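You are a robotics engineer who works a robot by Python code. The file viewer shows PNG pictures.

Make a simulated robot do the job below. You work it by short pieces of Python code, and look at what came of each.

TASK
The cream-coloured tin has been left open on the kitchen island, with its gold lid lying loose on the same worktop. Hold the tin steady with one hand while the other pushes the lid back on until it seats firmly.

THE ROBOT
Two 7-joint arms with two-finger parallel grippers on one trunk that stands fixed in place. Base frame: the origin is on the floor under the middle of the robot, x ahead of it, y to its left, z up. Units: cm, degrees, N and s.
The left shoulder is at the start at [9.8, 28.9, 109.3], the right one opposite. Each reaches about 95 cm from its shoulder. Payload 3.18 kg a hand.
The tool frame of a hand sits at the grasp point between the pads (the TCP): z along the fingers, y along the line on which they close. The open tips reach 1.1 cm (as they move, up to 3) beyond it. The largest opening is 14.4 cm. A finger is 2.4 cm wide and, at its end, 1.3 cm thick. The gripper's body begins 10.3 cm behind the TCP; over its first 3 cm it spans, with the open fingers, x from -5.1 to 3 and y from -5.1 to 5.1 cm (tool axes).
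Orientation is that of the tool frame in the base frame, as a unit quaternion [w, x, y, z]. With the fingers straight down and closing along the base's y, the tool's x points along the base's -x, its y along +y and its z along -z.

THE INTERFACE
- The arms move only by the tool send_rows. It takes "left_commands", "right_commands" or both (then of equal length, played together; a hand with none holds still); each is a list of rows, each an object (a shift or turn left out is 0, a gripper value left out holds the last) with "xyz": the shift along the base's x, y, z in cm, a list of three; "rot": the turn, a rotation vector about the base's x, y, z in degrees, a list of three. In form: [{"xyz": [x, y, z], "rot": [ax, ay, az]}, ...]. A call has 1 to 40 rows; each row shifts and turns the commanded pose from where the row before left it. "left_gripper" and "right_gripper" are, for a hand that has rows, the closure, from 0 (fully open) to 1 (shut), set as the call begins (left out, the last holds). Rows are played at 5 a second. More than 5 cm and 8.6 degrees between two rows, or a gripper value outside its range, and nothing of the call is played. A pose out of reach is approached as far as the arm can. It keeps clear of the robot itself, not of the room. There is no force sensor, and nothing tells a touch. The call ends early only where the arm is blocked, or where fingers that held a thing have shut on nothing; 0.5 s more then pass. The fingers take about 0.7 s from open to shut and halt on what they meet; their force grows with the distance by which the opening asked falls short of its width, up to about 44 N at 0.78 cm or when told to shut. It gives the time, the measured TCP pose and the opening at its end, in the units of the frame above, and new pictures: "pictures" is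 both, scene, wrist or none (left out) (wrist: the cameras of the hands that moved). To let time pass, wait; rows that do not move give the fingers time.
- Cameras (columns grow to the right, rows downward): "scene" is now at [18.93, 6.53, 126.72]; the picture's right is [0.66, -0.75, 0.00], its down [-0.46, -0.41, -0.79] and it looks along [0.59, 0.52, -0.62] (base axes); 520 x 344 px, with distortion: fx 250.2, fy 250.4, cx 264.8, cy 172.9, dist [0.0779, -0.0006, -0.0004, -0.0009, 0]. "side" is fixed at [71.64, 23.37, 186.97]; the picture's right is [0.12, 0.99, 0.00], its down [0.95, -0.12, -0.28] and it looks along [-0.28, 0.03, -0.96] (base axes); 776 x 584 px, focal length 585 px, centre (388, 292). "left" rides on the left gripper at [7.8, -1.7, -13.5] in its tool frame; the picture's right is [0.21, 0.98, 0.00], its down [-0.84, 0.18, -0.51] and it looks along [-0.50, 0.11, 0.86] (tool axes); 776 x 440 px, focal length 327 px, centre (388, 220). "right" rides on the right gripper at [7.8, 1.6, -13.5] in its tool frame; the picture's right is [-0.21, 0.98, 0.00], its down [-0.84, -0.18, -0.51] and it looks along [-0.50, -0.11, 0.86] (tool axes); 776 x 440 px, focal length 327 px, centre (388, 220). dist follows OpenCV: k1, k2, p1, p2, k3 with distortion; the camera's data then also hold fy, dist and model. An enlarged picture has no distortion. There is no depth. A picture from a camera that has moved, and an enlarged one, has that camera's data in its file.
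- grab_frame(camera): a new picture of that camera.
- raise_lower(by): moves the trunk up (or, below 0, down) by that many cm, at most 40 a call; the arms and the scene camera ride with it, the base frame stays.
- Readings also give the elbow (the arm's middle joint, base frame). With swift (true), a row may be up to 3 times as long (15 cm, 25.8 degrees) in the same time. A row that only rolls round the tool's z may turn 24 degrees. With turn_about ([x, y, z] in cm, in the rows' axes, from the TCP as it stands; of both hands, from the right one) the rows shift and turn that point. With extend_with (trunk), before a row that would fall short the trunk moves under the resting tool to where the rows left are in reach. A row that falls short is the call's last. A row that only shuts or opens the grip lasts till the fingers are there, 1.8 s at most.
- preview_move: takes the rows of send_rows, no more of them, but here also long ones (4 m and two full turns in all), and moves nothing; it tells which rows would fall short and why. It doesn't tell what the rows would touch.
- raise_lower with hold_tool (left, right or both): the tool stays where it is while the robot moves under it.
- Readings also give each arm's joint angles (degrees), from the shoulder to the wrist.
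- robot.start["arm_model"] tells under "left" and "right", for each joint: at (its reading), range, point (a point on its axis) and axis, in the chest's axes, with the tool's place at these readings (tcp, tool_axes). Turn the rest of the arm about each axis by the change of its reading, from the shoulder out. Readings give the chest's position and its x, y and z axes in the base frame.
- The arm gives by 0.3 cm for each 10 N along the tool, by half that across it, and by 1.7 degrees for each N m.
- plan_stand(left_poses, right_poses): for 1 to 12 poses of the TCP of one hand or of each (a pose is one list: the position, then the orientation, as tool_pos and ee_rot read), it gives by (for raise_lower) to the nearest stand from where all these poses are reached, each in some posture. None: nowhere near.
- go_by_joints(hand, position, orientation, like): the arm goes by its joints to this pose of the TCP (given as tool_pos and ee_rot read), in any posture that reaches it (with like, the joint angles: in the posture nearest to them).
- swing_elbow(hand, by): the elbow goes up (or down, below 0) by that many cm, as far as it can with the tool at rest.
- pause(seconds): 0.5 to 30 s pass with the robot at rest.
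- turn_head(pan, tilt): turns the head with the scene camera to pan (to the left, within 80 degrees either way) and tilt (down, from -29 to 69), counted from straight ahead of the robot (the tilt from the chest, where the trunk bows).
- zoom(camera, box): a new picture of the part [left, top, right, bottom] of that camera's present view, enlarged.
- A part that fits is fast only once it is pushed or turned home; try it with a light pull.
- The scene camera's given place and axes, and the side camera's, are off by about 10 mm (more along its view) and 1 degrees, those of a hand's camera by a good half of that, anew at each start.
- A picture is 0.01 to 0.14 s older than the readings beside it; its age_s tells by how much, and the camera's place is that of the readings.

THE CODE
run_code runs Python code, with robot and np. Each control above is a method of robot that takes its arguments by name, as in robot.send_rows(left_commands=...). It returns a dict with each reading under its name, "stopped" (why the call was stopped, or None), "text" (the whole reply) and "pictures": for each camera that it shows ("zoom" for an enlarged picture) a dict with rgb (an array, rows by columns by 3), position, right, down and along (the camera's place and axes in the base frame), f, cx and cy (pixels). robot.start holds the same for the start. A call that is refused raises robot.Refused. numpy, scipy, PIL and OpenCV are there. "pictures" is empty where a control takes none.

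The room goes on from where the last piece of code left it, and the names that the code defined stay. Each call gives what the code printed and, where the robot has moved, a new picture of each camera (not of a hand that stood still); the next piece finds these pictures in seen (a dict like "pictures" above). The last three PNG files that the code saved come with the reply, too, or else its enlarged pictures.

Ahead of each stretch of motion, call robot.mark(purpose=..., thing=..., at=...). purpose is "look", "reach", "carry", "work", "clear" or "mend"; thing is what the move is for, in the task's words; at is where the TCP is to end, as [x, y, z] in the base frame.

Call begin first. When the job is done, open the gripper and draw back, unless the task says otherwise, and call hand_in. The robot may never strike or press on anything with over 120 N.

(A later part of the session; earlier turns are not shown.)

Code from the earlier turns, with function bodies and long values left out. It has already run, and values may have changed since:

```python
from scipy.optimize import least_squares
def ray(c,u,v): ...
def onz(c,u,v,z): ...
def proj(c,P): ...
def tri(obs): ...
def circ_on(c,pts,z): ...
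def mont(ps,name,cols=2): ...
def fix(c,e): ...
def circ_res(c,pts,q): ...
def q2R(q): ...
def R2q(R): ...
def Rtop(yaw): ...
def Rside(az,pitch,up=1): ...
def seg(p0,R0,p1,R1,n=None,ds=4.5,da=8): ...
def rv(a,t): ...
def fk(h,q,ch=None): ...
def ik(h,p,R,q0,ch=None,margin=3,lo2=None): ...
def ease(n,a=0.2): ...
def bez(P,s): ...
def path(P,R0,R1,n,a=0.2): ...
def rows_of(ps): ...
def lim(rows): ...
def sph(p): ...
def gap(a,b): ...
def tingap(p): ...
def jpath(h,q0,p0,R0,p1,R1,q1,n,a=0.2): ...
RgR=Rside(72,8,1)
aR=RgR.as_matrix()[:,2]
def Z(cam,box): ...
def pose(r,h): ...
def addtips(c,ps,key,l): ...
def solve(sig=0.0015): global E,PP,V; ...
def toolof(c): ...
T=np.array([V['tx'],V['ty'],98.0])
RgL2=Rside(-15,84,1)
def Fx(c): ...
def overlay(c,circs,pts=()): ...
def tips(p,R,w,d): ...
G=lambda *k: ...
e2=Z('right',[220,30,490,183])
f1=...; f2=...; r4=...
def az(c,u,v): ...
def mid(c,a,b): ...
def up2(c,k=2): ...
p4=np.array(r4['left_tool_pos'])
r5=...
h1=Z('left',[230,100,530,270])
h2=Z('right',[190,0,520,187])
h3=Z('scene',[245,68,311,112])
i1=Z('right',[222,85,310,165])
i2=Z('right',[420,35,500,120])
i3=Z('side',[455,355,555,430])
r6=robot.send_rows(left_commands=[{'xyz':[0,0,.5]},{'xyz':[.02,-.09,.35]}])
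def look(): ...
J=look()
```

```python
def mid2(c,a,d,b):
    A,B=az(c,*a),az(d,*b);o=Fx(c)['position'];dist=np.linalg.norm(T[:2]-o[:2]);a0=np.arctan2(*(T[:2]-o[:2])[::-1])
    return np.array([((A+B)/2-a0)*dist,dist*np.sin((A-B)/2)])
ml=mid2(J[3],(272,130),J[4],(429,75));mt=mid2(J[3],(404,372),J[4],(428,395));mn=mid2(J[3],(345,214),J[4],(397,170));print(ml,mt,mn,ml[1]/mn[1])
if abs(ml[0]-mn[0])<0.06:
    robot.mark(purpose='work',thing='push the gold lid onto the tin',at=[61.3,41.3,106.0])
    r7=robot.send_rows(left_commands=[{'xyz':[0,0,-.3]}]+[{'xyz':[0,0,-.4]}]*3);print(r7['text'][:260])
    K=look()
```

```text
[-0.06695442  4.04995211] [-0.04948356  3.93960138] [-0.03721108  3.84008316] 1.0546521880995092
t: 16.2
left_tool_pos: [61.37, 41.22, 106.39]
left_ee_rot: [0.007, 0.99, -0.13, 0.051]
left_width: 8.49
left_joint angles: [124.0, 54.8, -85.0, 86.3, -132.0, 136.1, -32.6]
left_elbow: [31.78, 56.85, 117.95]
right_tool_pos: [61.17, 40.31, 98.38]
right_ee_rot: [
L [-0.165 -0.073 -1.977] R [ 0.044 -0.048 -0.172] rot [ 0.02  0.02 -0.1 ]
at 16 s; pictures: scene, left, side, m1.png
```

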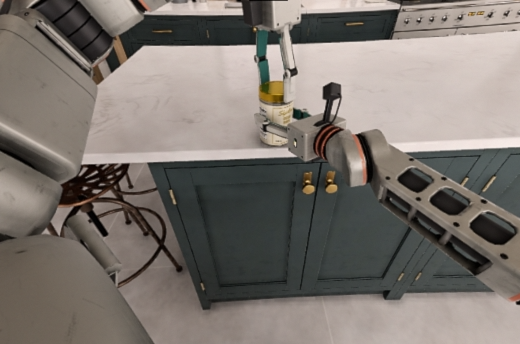

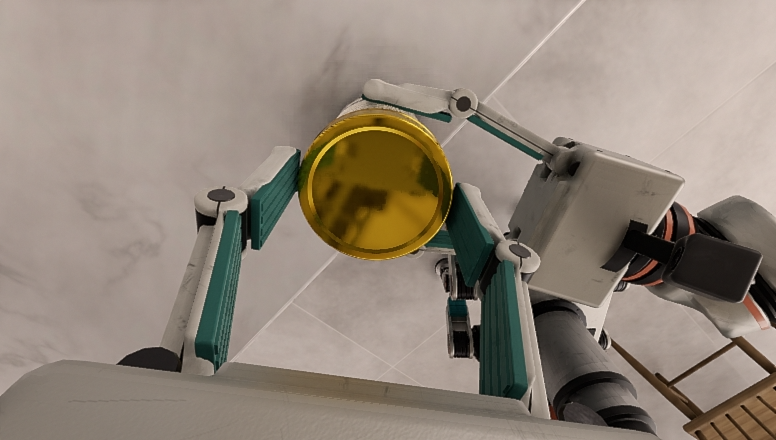

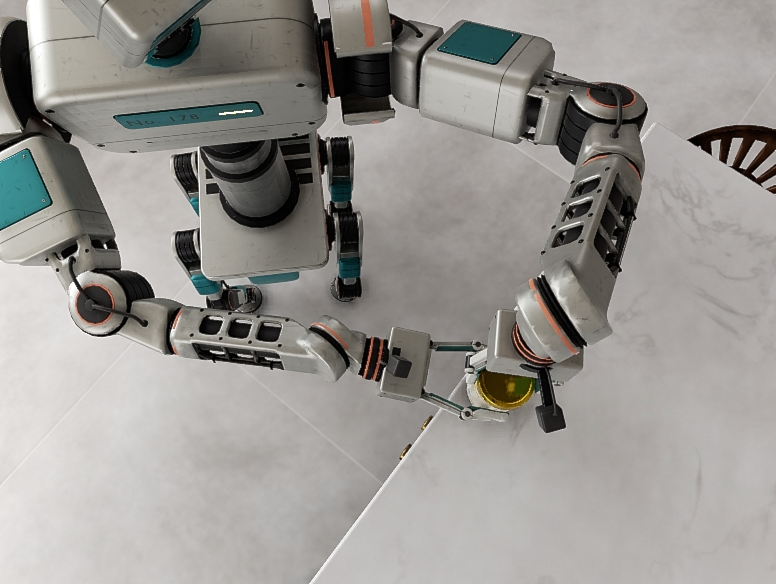

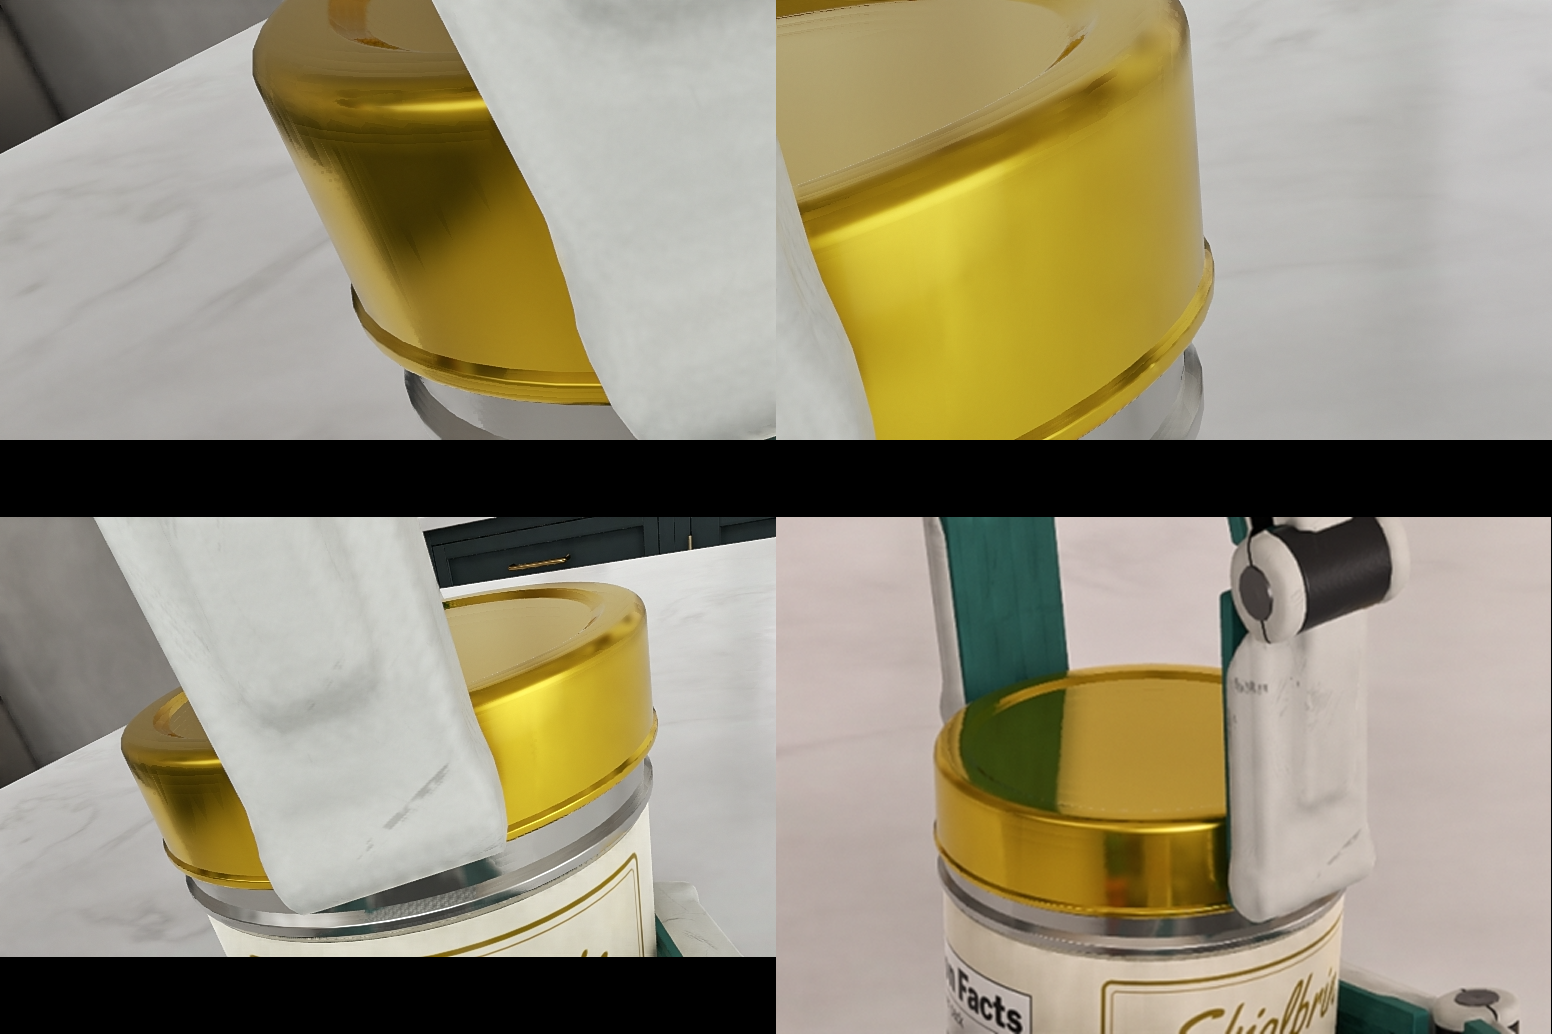

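```python
robot.mark(purpose='work',thing='press the gold lid home',at=[61.3,41.3,106.0])
r8=robot.send_rows(left_commands=[{'xyz':[0,0,-.35]}]*4+[{}]);print(r8['text'][:260])
K2=look()
```

```text
t: 17.5
left_tool_pos: [61.38, 41.29, 106.02]
left_ee_rot: [0.005, 0.99, -0.127, 0.057]
left_width: 8.44
left_joint angles: [122.9, 55.3, -84.3, 87.2, -132.0, 134.9, -31.1]
left_elbow: [31.55, 57.18, 117.21]
right_tool_pos: [61.16, 40.29, 98.38]
right_ee_rot: 
L [-0.147 -0.094 -2.449] R [ 0.047 -0.072 -0.179] rot [ 0.04 -0.69  0.39]
at 17 s; pictures: scene, left, side, m1.png
```

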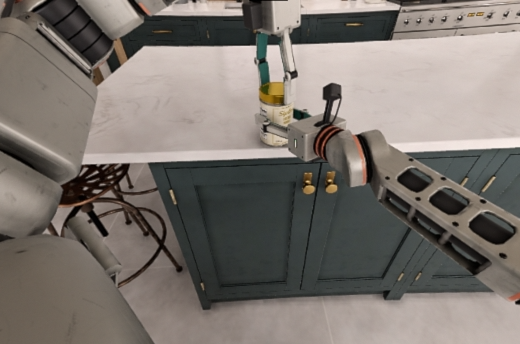

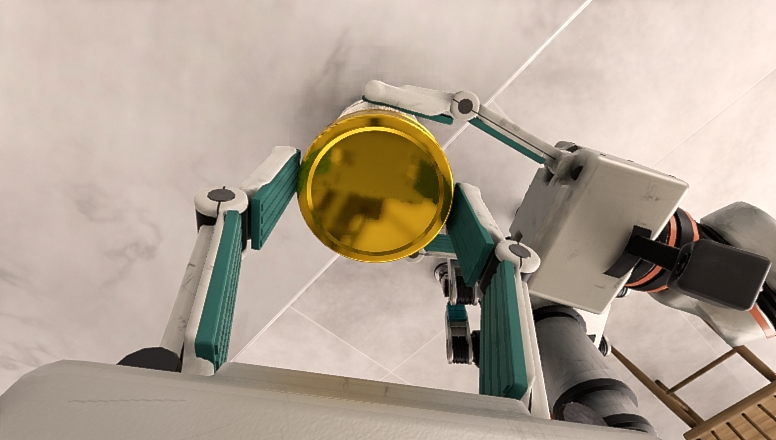

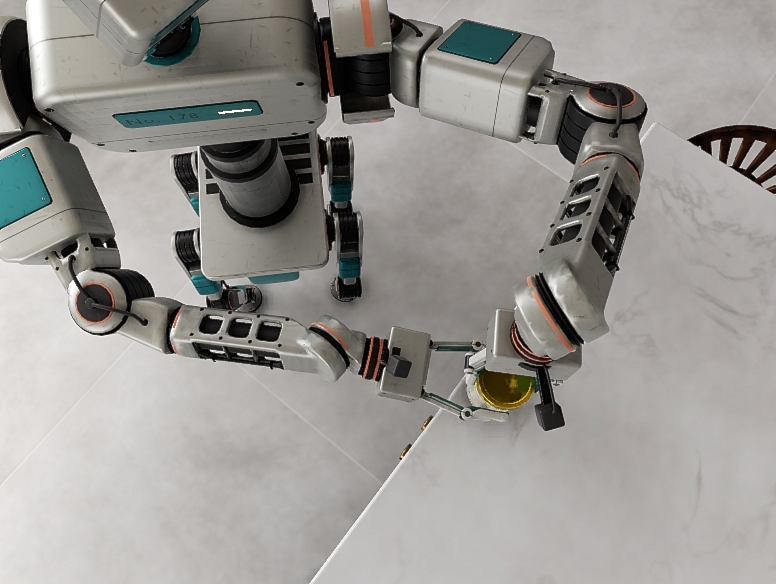

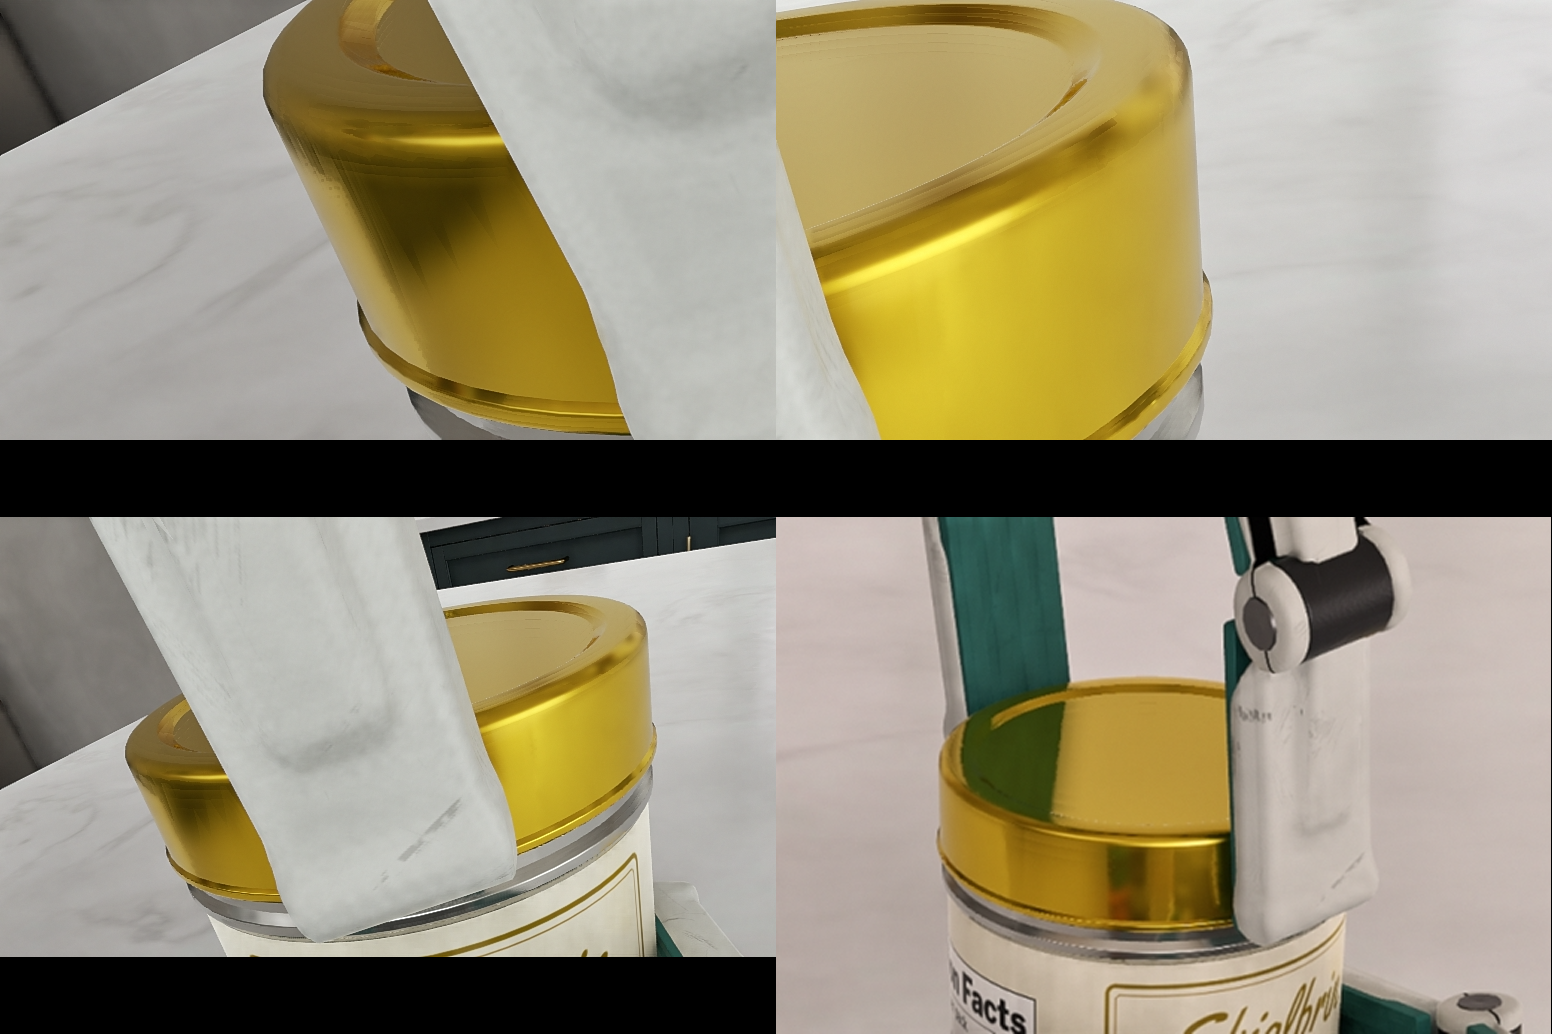

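```python
def asf2(c):
    d=dict(c)
    for k in ('position','right','down','along'): d[k]=f2[k]
    return Fx(d)
def fitc(c,pts,r,x0):
    s=least_squares(lambda q:circ_res(c,pts,[*q,r]),x0);return s.x.round(3),np.abs(s.fun).max().round(1)
rimq,_=fitc(asf2(e2),[(86,215),(691,62),(600,31),(400,63),(200,127),(180,247),(400,219),(600,146)],3.82,[61.5,41.2,104.5]);print('rim',rimq,_)
def ztan(c,u,v,r):
    o,d=ray(asf2(c),u,v);Dd=np.linalg.norm(rimq[:2]-o[:2]);return round(o[2]+d[2]/np.linalg.norm(d[:2])*np.sqrt(Dd**2-r**2),3)
print('on rim',ztan(i1,257,103,4.06),ztan(i2,413,72,4.06))
print('K',ztan(K[3],352,298,4.06),ztan(K[4],438,272,4.06))
print('K2',ztan(K2[3],358,317,4.06),ztan(K2[4],436,305,4.06))
print('tin bead',ztan(J[3],405,380,3.95),ztan(J[4],428,390,3.95),'rim',ztan(f2,140,243,3.82),ztan(f2,637,123,3.82))
print('lid shoulder',ztan(K2[3],264,92,3.98),ztan(K2[4],417,85,3.98))
k1=Z('right',[390,90,490,170]);k2=Z('right',[255,130,345,185]);k3=Z('scene',[255,80,299,110]);k4=Z('right',[360,25,480,95])
mont([k1,k2,up2(k3,1.49),k4],'m1.png',2)
```

```text
rim [ 61.568  41.225 104.553] 2.6
on rim 104.771 104.67
K 103.498 103.402
K2 103.371 103.181
tin bead 102.862 102.578 rim 104.693 104.572
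lid shoulder 104.811 104.584
at 17 s; pictures: m1.png
```

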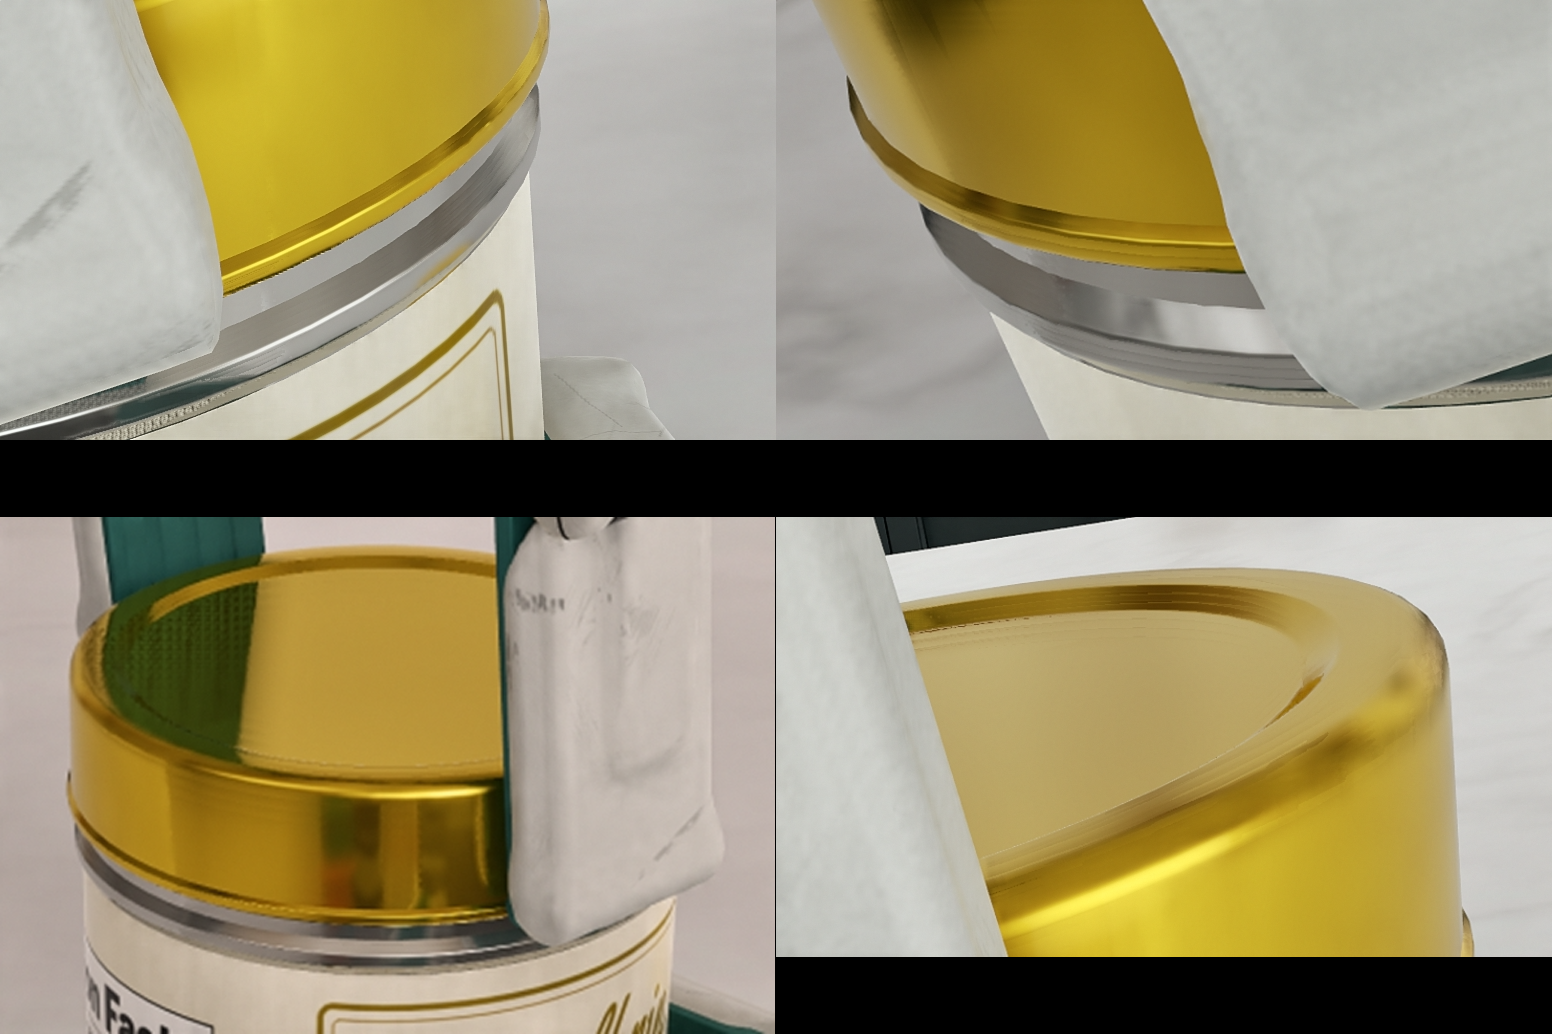

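```python
robot.mark(purpose='work',thing='check the gold lid with a light pull',at=[61.3,41.3,106.2])
r9=robot.send_rows(left_commands=[{'xyz':[0,0,.5]},{'xyz':[0,0,.5]},{'xyz':[0,0,.35]},{'xyz':[0,0,.22]},{}]);print(r9['text'][:260])
K3=look()
l1=Z('right',[390,90,490,170]);l2=Z('right',[255,130,345,185])
mont([k1,k2,l1,l2],'m2.png',2)
```

```text
t: 18.6
left_tool_pos: [61.33, 41.33, 106.4]
left_ee_rot: [0.003, 0.99, -0.128, 0.054]
left_width: 8.44
left_joint angles: [123.9, 55.1, -84.8, 87.3, -132.2, 135.7, -31.5]
left_elbow: [31.27, 56.92, 117.68]
right_tool_pos: [61.38, 40.34, 98.58]
right_ee_rot: [
L [-0.373 -0.09  -2.069] R [-0.125 -0.05   0.231] rot [ 0.32 -0.43  0.26]
at 19 s; pictures: scene, side, m1.png, m2.png
```

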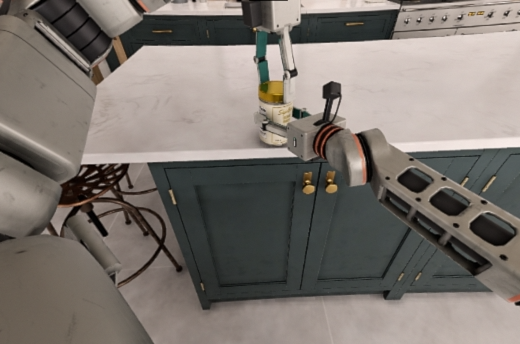

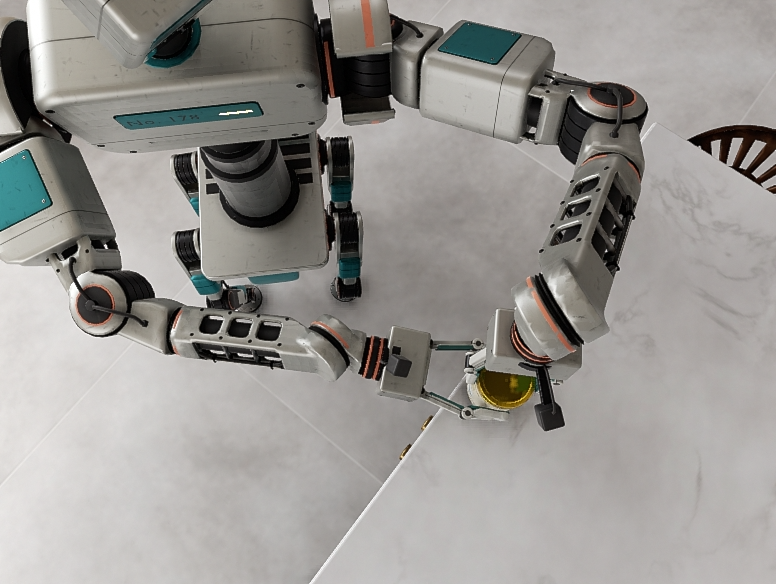

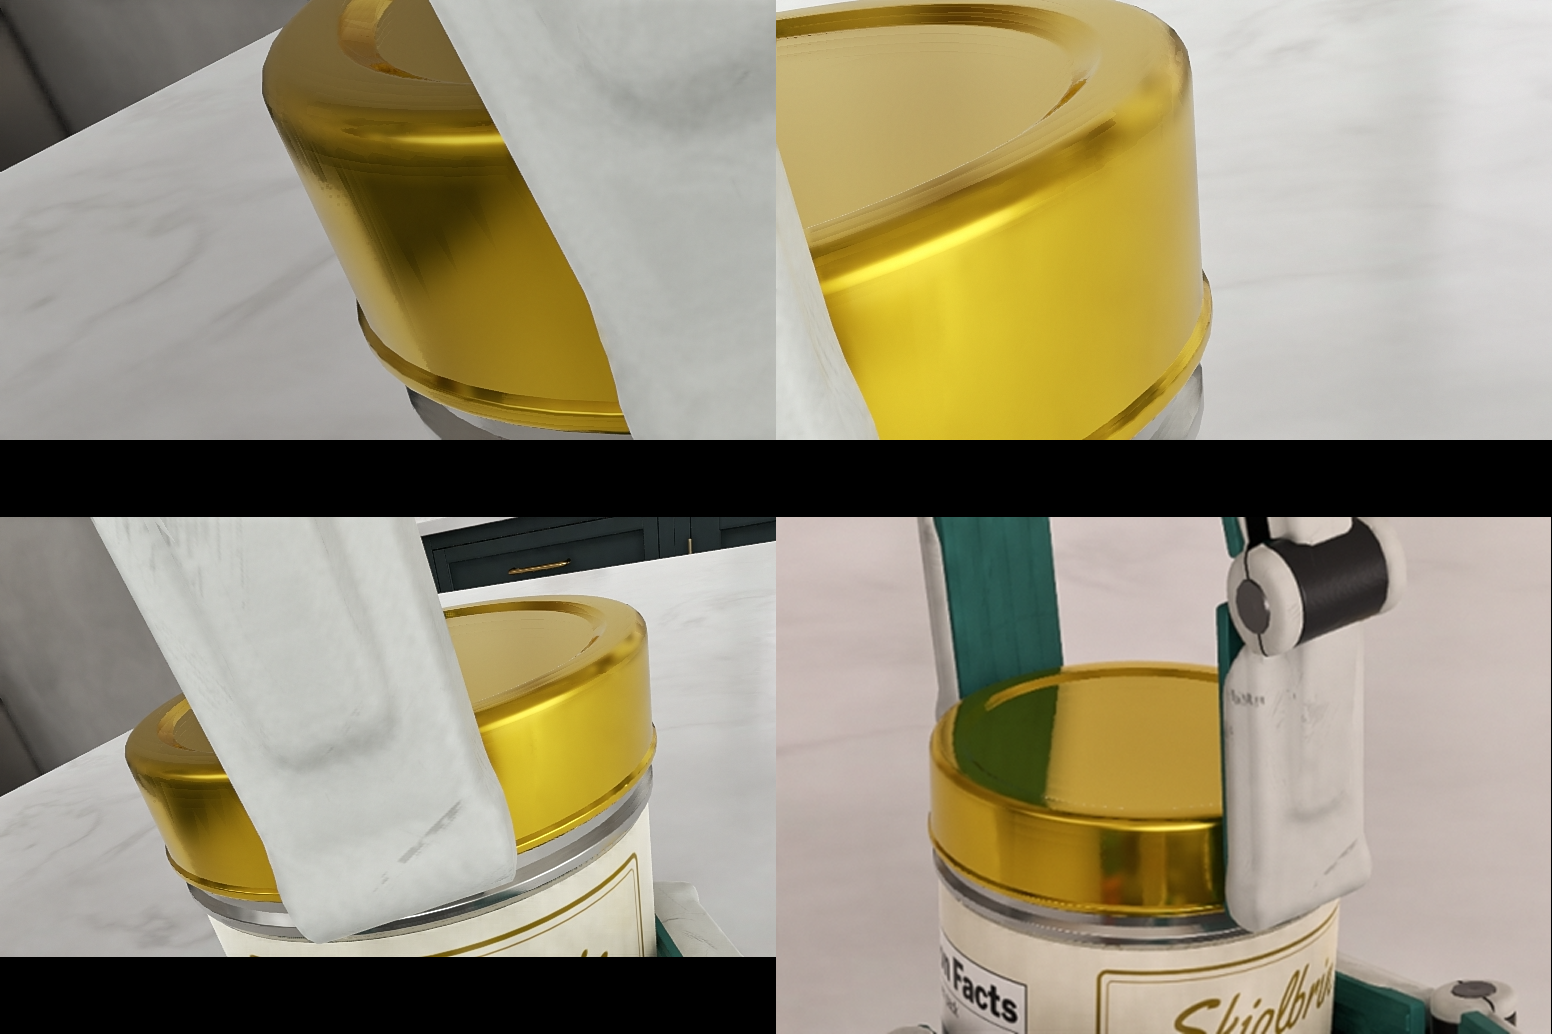

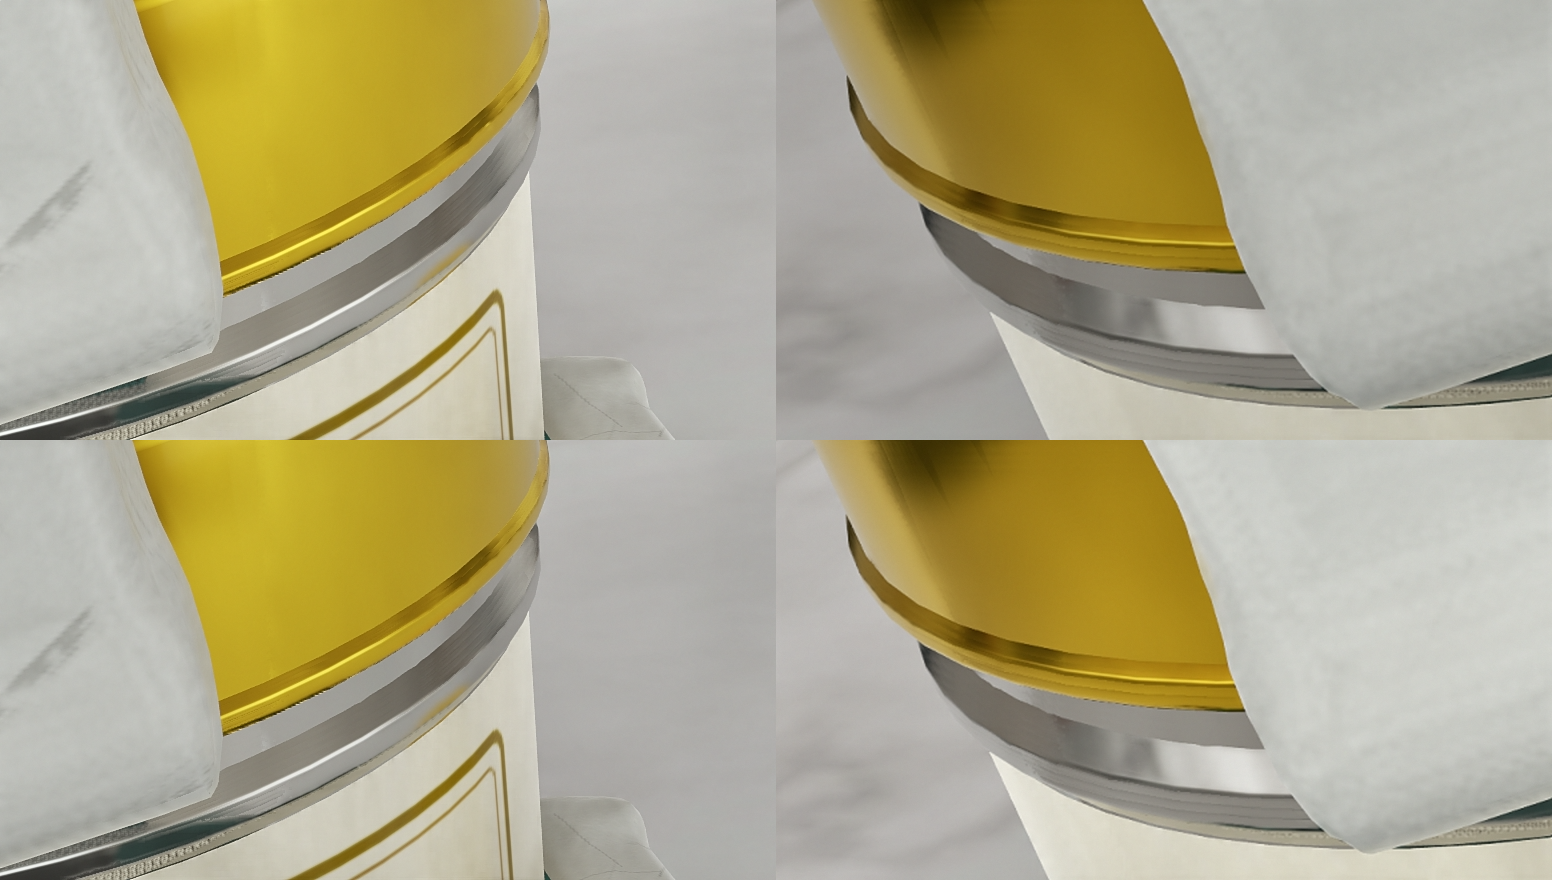

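```python
def fitz(obs,r):
    s=least_squares(lambda q:np.concatenate([circ_res(asf2(c),p,[rimq[0],rimq[1],q[0],r]) for c,p in obs]),[104.7]);return s.x.round(3),s.fun.round(1)
print('panel',fitz([(k4,[(404,93),(224,105),(529,148)]),(K2[3],[(378,25),(400,62)])],3.25))
print('top ring',fitz([(k4,[(454,52),(224,72),(570,66)])],3.85))
print('rim far',fitz([(e2,[(600,31),(400,63),(200,127)])],3.82),'rim near',fitz([(e2,[(180,247),(400,219),(600,146)])],3.82))
print('skirt bottom',fitz([(k1,[(230,293),(350,236),(450,170)]),(k2,[(450,271),(300,254)])],4.02))
print('bead top',fitz([(k1,[(230,328),(350,268),(440,205)]),(k2,[(470,308),(320,285)])],3.82))
```

```text
panel (array([104.79]), array([-2.4, -4.1, -3.5, -1.2, -9.3]))
top ring (array([104.843]), array([ 1.6,  2.1, -3.4]))
rim far (array([104.554]), array([ 2.5, -2.4, -0.4])) rim near (array([104.553]), array([-2.1,  2. , -0.1]))
skirt bottom (array([103.129]), array([ 2.2,  1.1, -1.4,  1. , -2.8]))
bead top (array([102.83]), array([ 2.6,  1.2, -0.1, -0.9, -2.2]))
at 19 s; pictures: none, as the robot has not moved
```

```python
robot.mark(purpose='clear',thing='gold lid and cream-coloured tin',at=[59.3,41.3,120.0])
upL=rows_of(path([[0,0,0],[0,0,7],[-2,0,14]],RgL2,RgL2,10,0.3))
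bkR=[{}]*3+rows_of(path([[0,0,0],-13*aR],RgR,RgR,7,0.35))
pv=robot.preview_move(left_commands=upL,right_commands=bkR)['text'];print(pv)
r10=robot.send_rows(left_commands=[{'xyz':[0,0,-.38]}])
r11=robot.send_rows(left_commands=[{}],left_gripper=0.2);print(r11['left_width'],r11['right_tool_pos'],r11['stopped'])
if pv.startswith('every') and r11['left_width']>10:
    r12=robot.send_rows(left_commands=upL,right_commands=bkR,left_gripper=0.0,right_gripper=0.0);print(r12['text'])
    n1=Z('right',[290,20,490,240]);n2=Z('scene',[250,78,304,150]);n3=Z('side',[430,330,570,435])
```

```text
every row is in reach
11.54 [61.31, 40.47, 98.51] None
t: 22.6
left_tool_pos: [59.3, 41.23, 119.98]
left_ee_rot: [0.008, 0.99, -0.132, 0.052]
left_width: 14.4
left_joint angles: [147.4, 46.3, -102.1, 71.8, -127.7, 147.4, -47.4]
left_elbow: [29.89, 53.03, 128.11]
right_tool_pos: [57.31, 28.2, 100.07]
right_ee_rot: [-0.385, 0.61, 0.445, 0.531]
right_width: 14.36
right_joint angles: [79.8, 2.8, -73.3, 93.9, -149.2, 30.9, 19.1]
right_elbow: [43.57, -27.59, 95.76]
left joints allow a turn about the tool's z of: [130.0, -230.0]
right joints allow a turn about the tool's z of: [70.0, -220.0]
trunk travel left (down, up): [-17.7, 19.2]
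chest position: [7.88, 0.04, 109.92]
chest axes: [[0.9732, 0.0, -0.2298], [0.0, 1.0, -0.0001], [0.2298, 0.0001, 0.9732]]
head pan, tilt: [41.6, 38.0]
at 23 s; pictures: scene, right, left, side, 435_zoom.png, 436_zoom.png, 437_zoom.png
```

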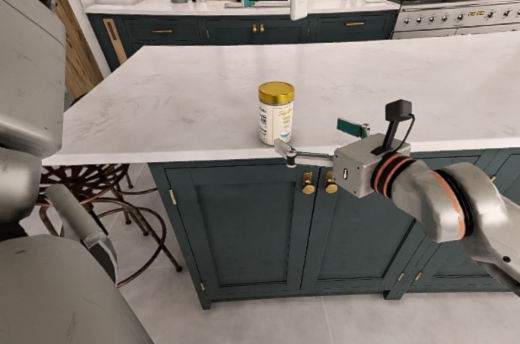

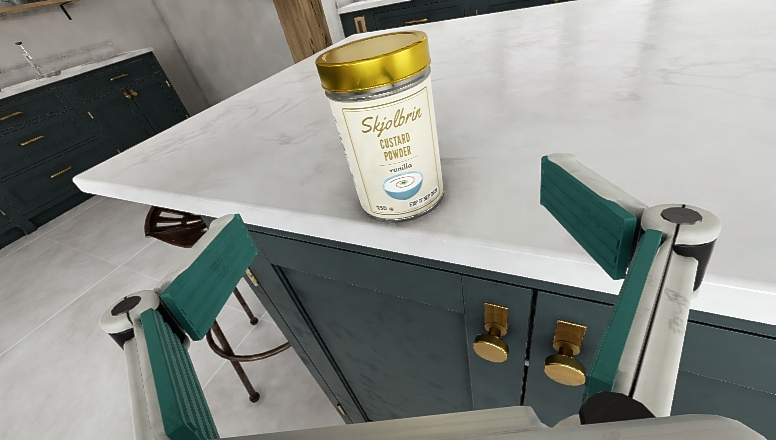

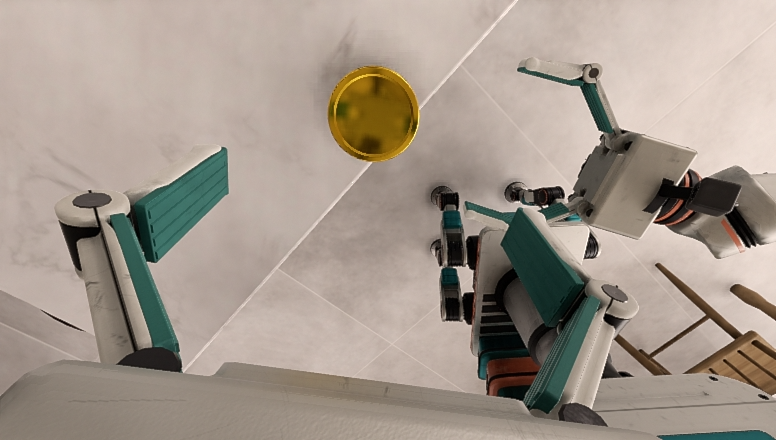

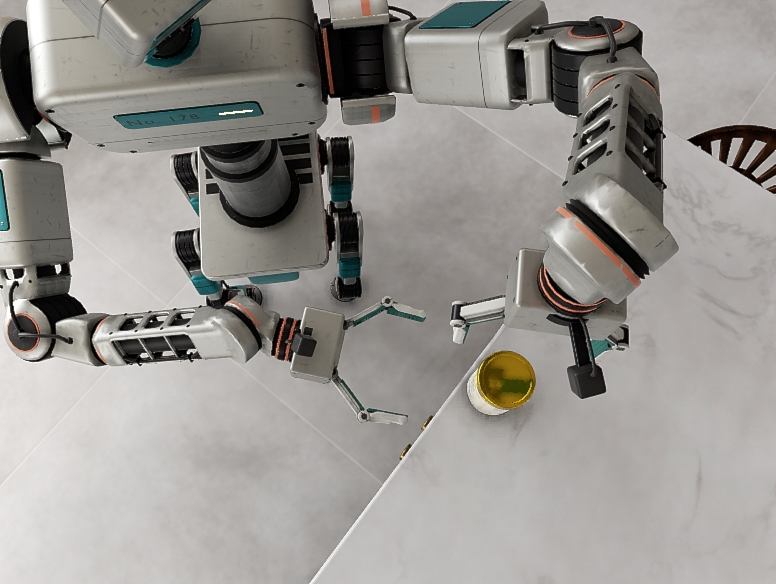

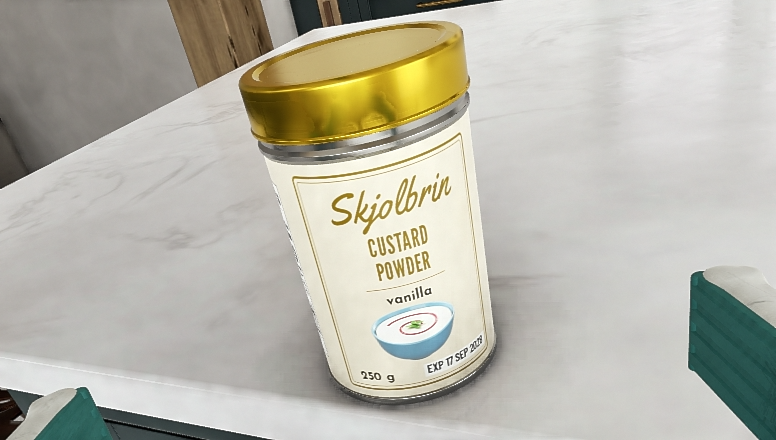

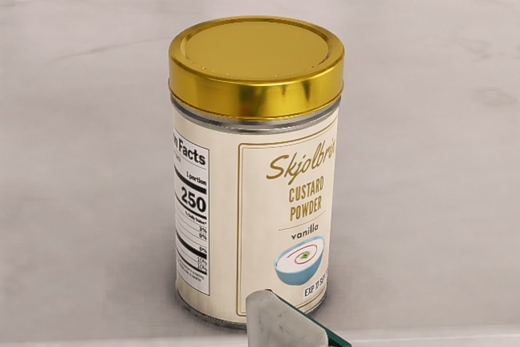

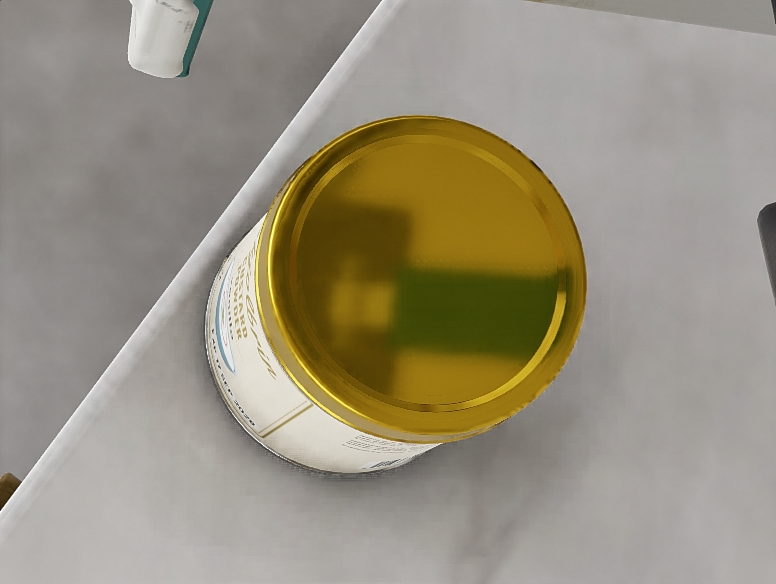

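Request:
hand_in()

```text
Handed in.
```

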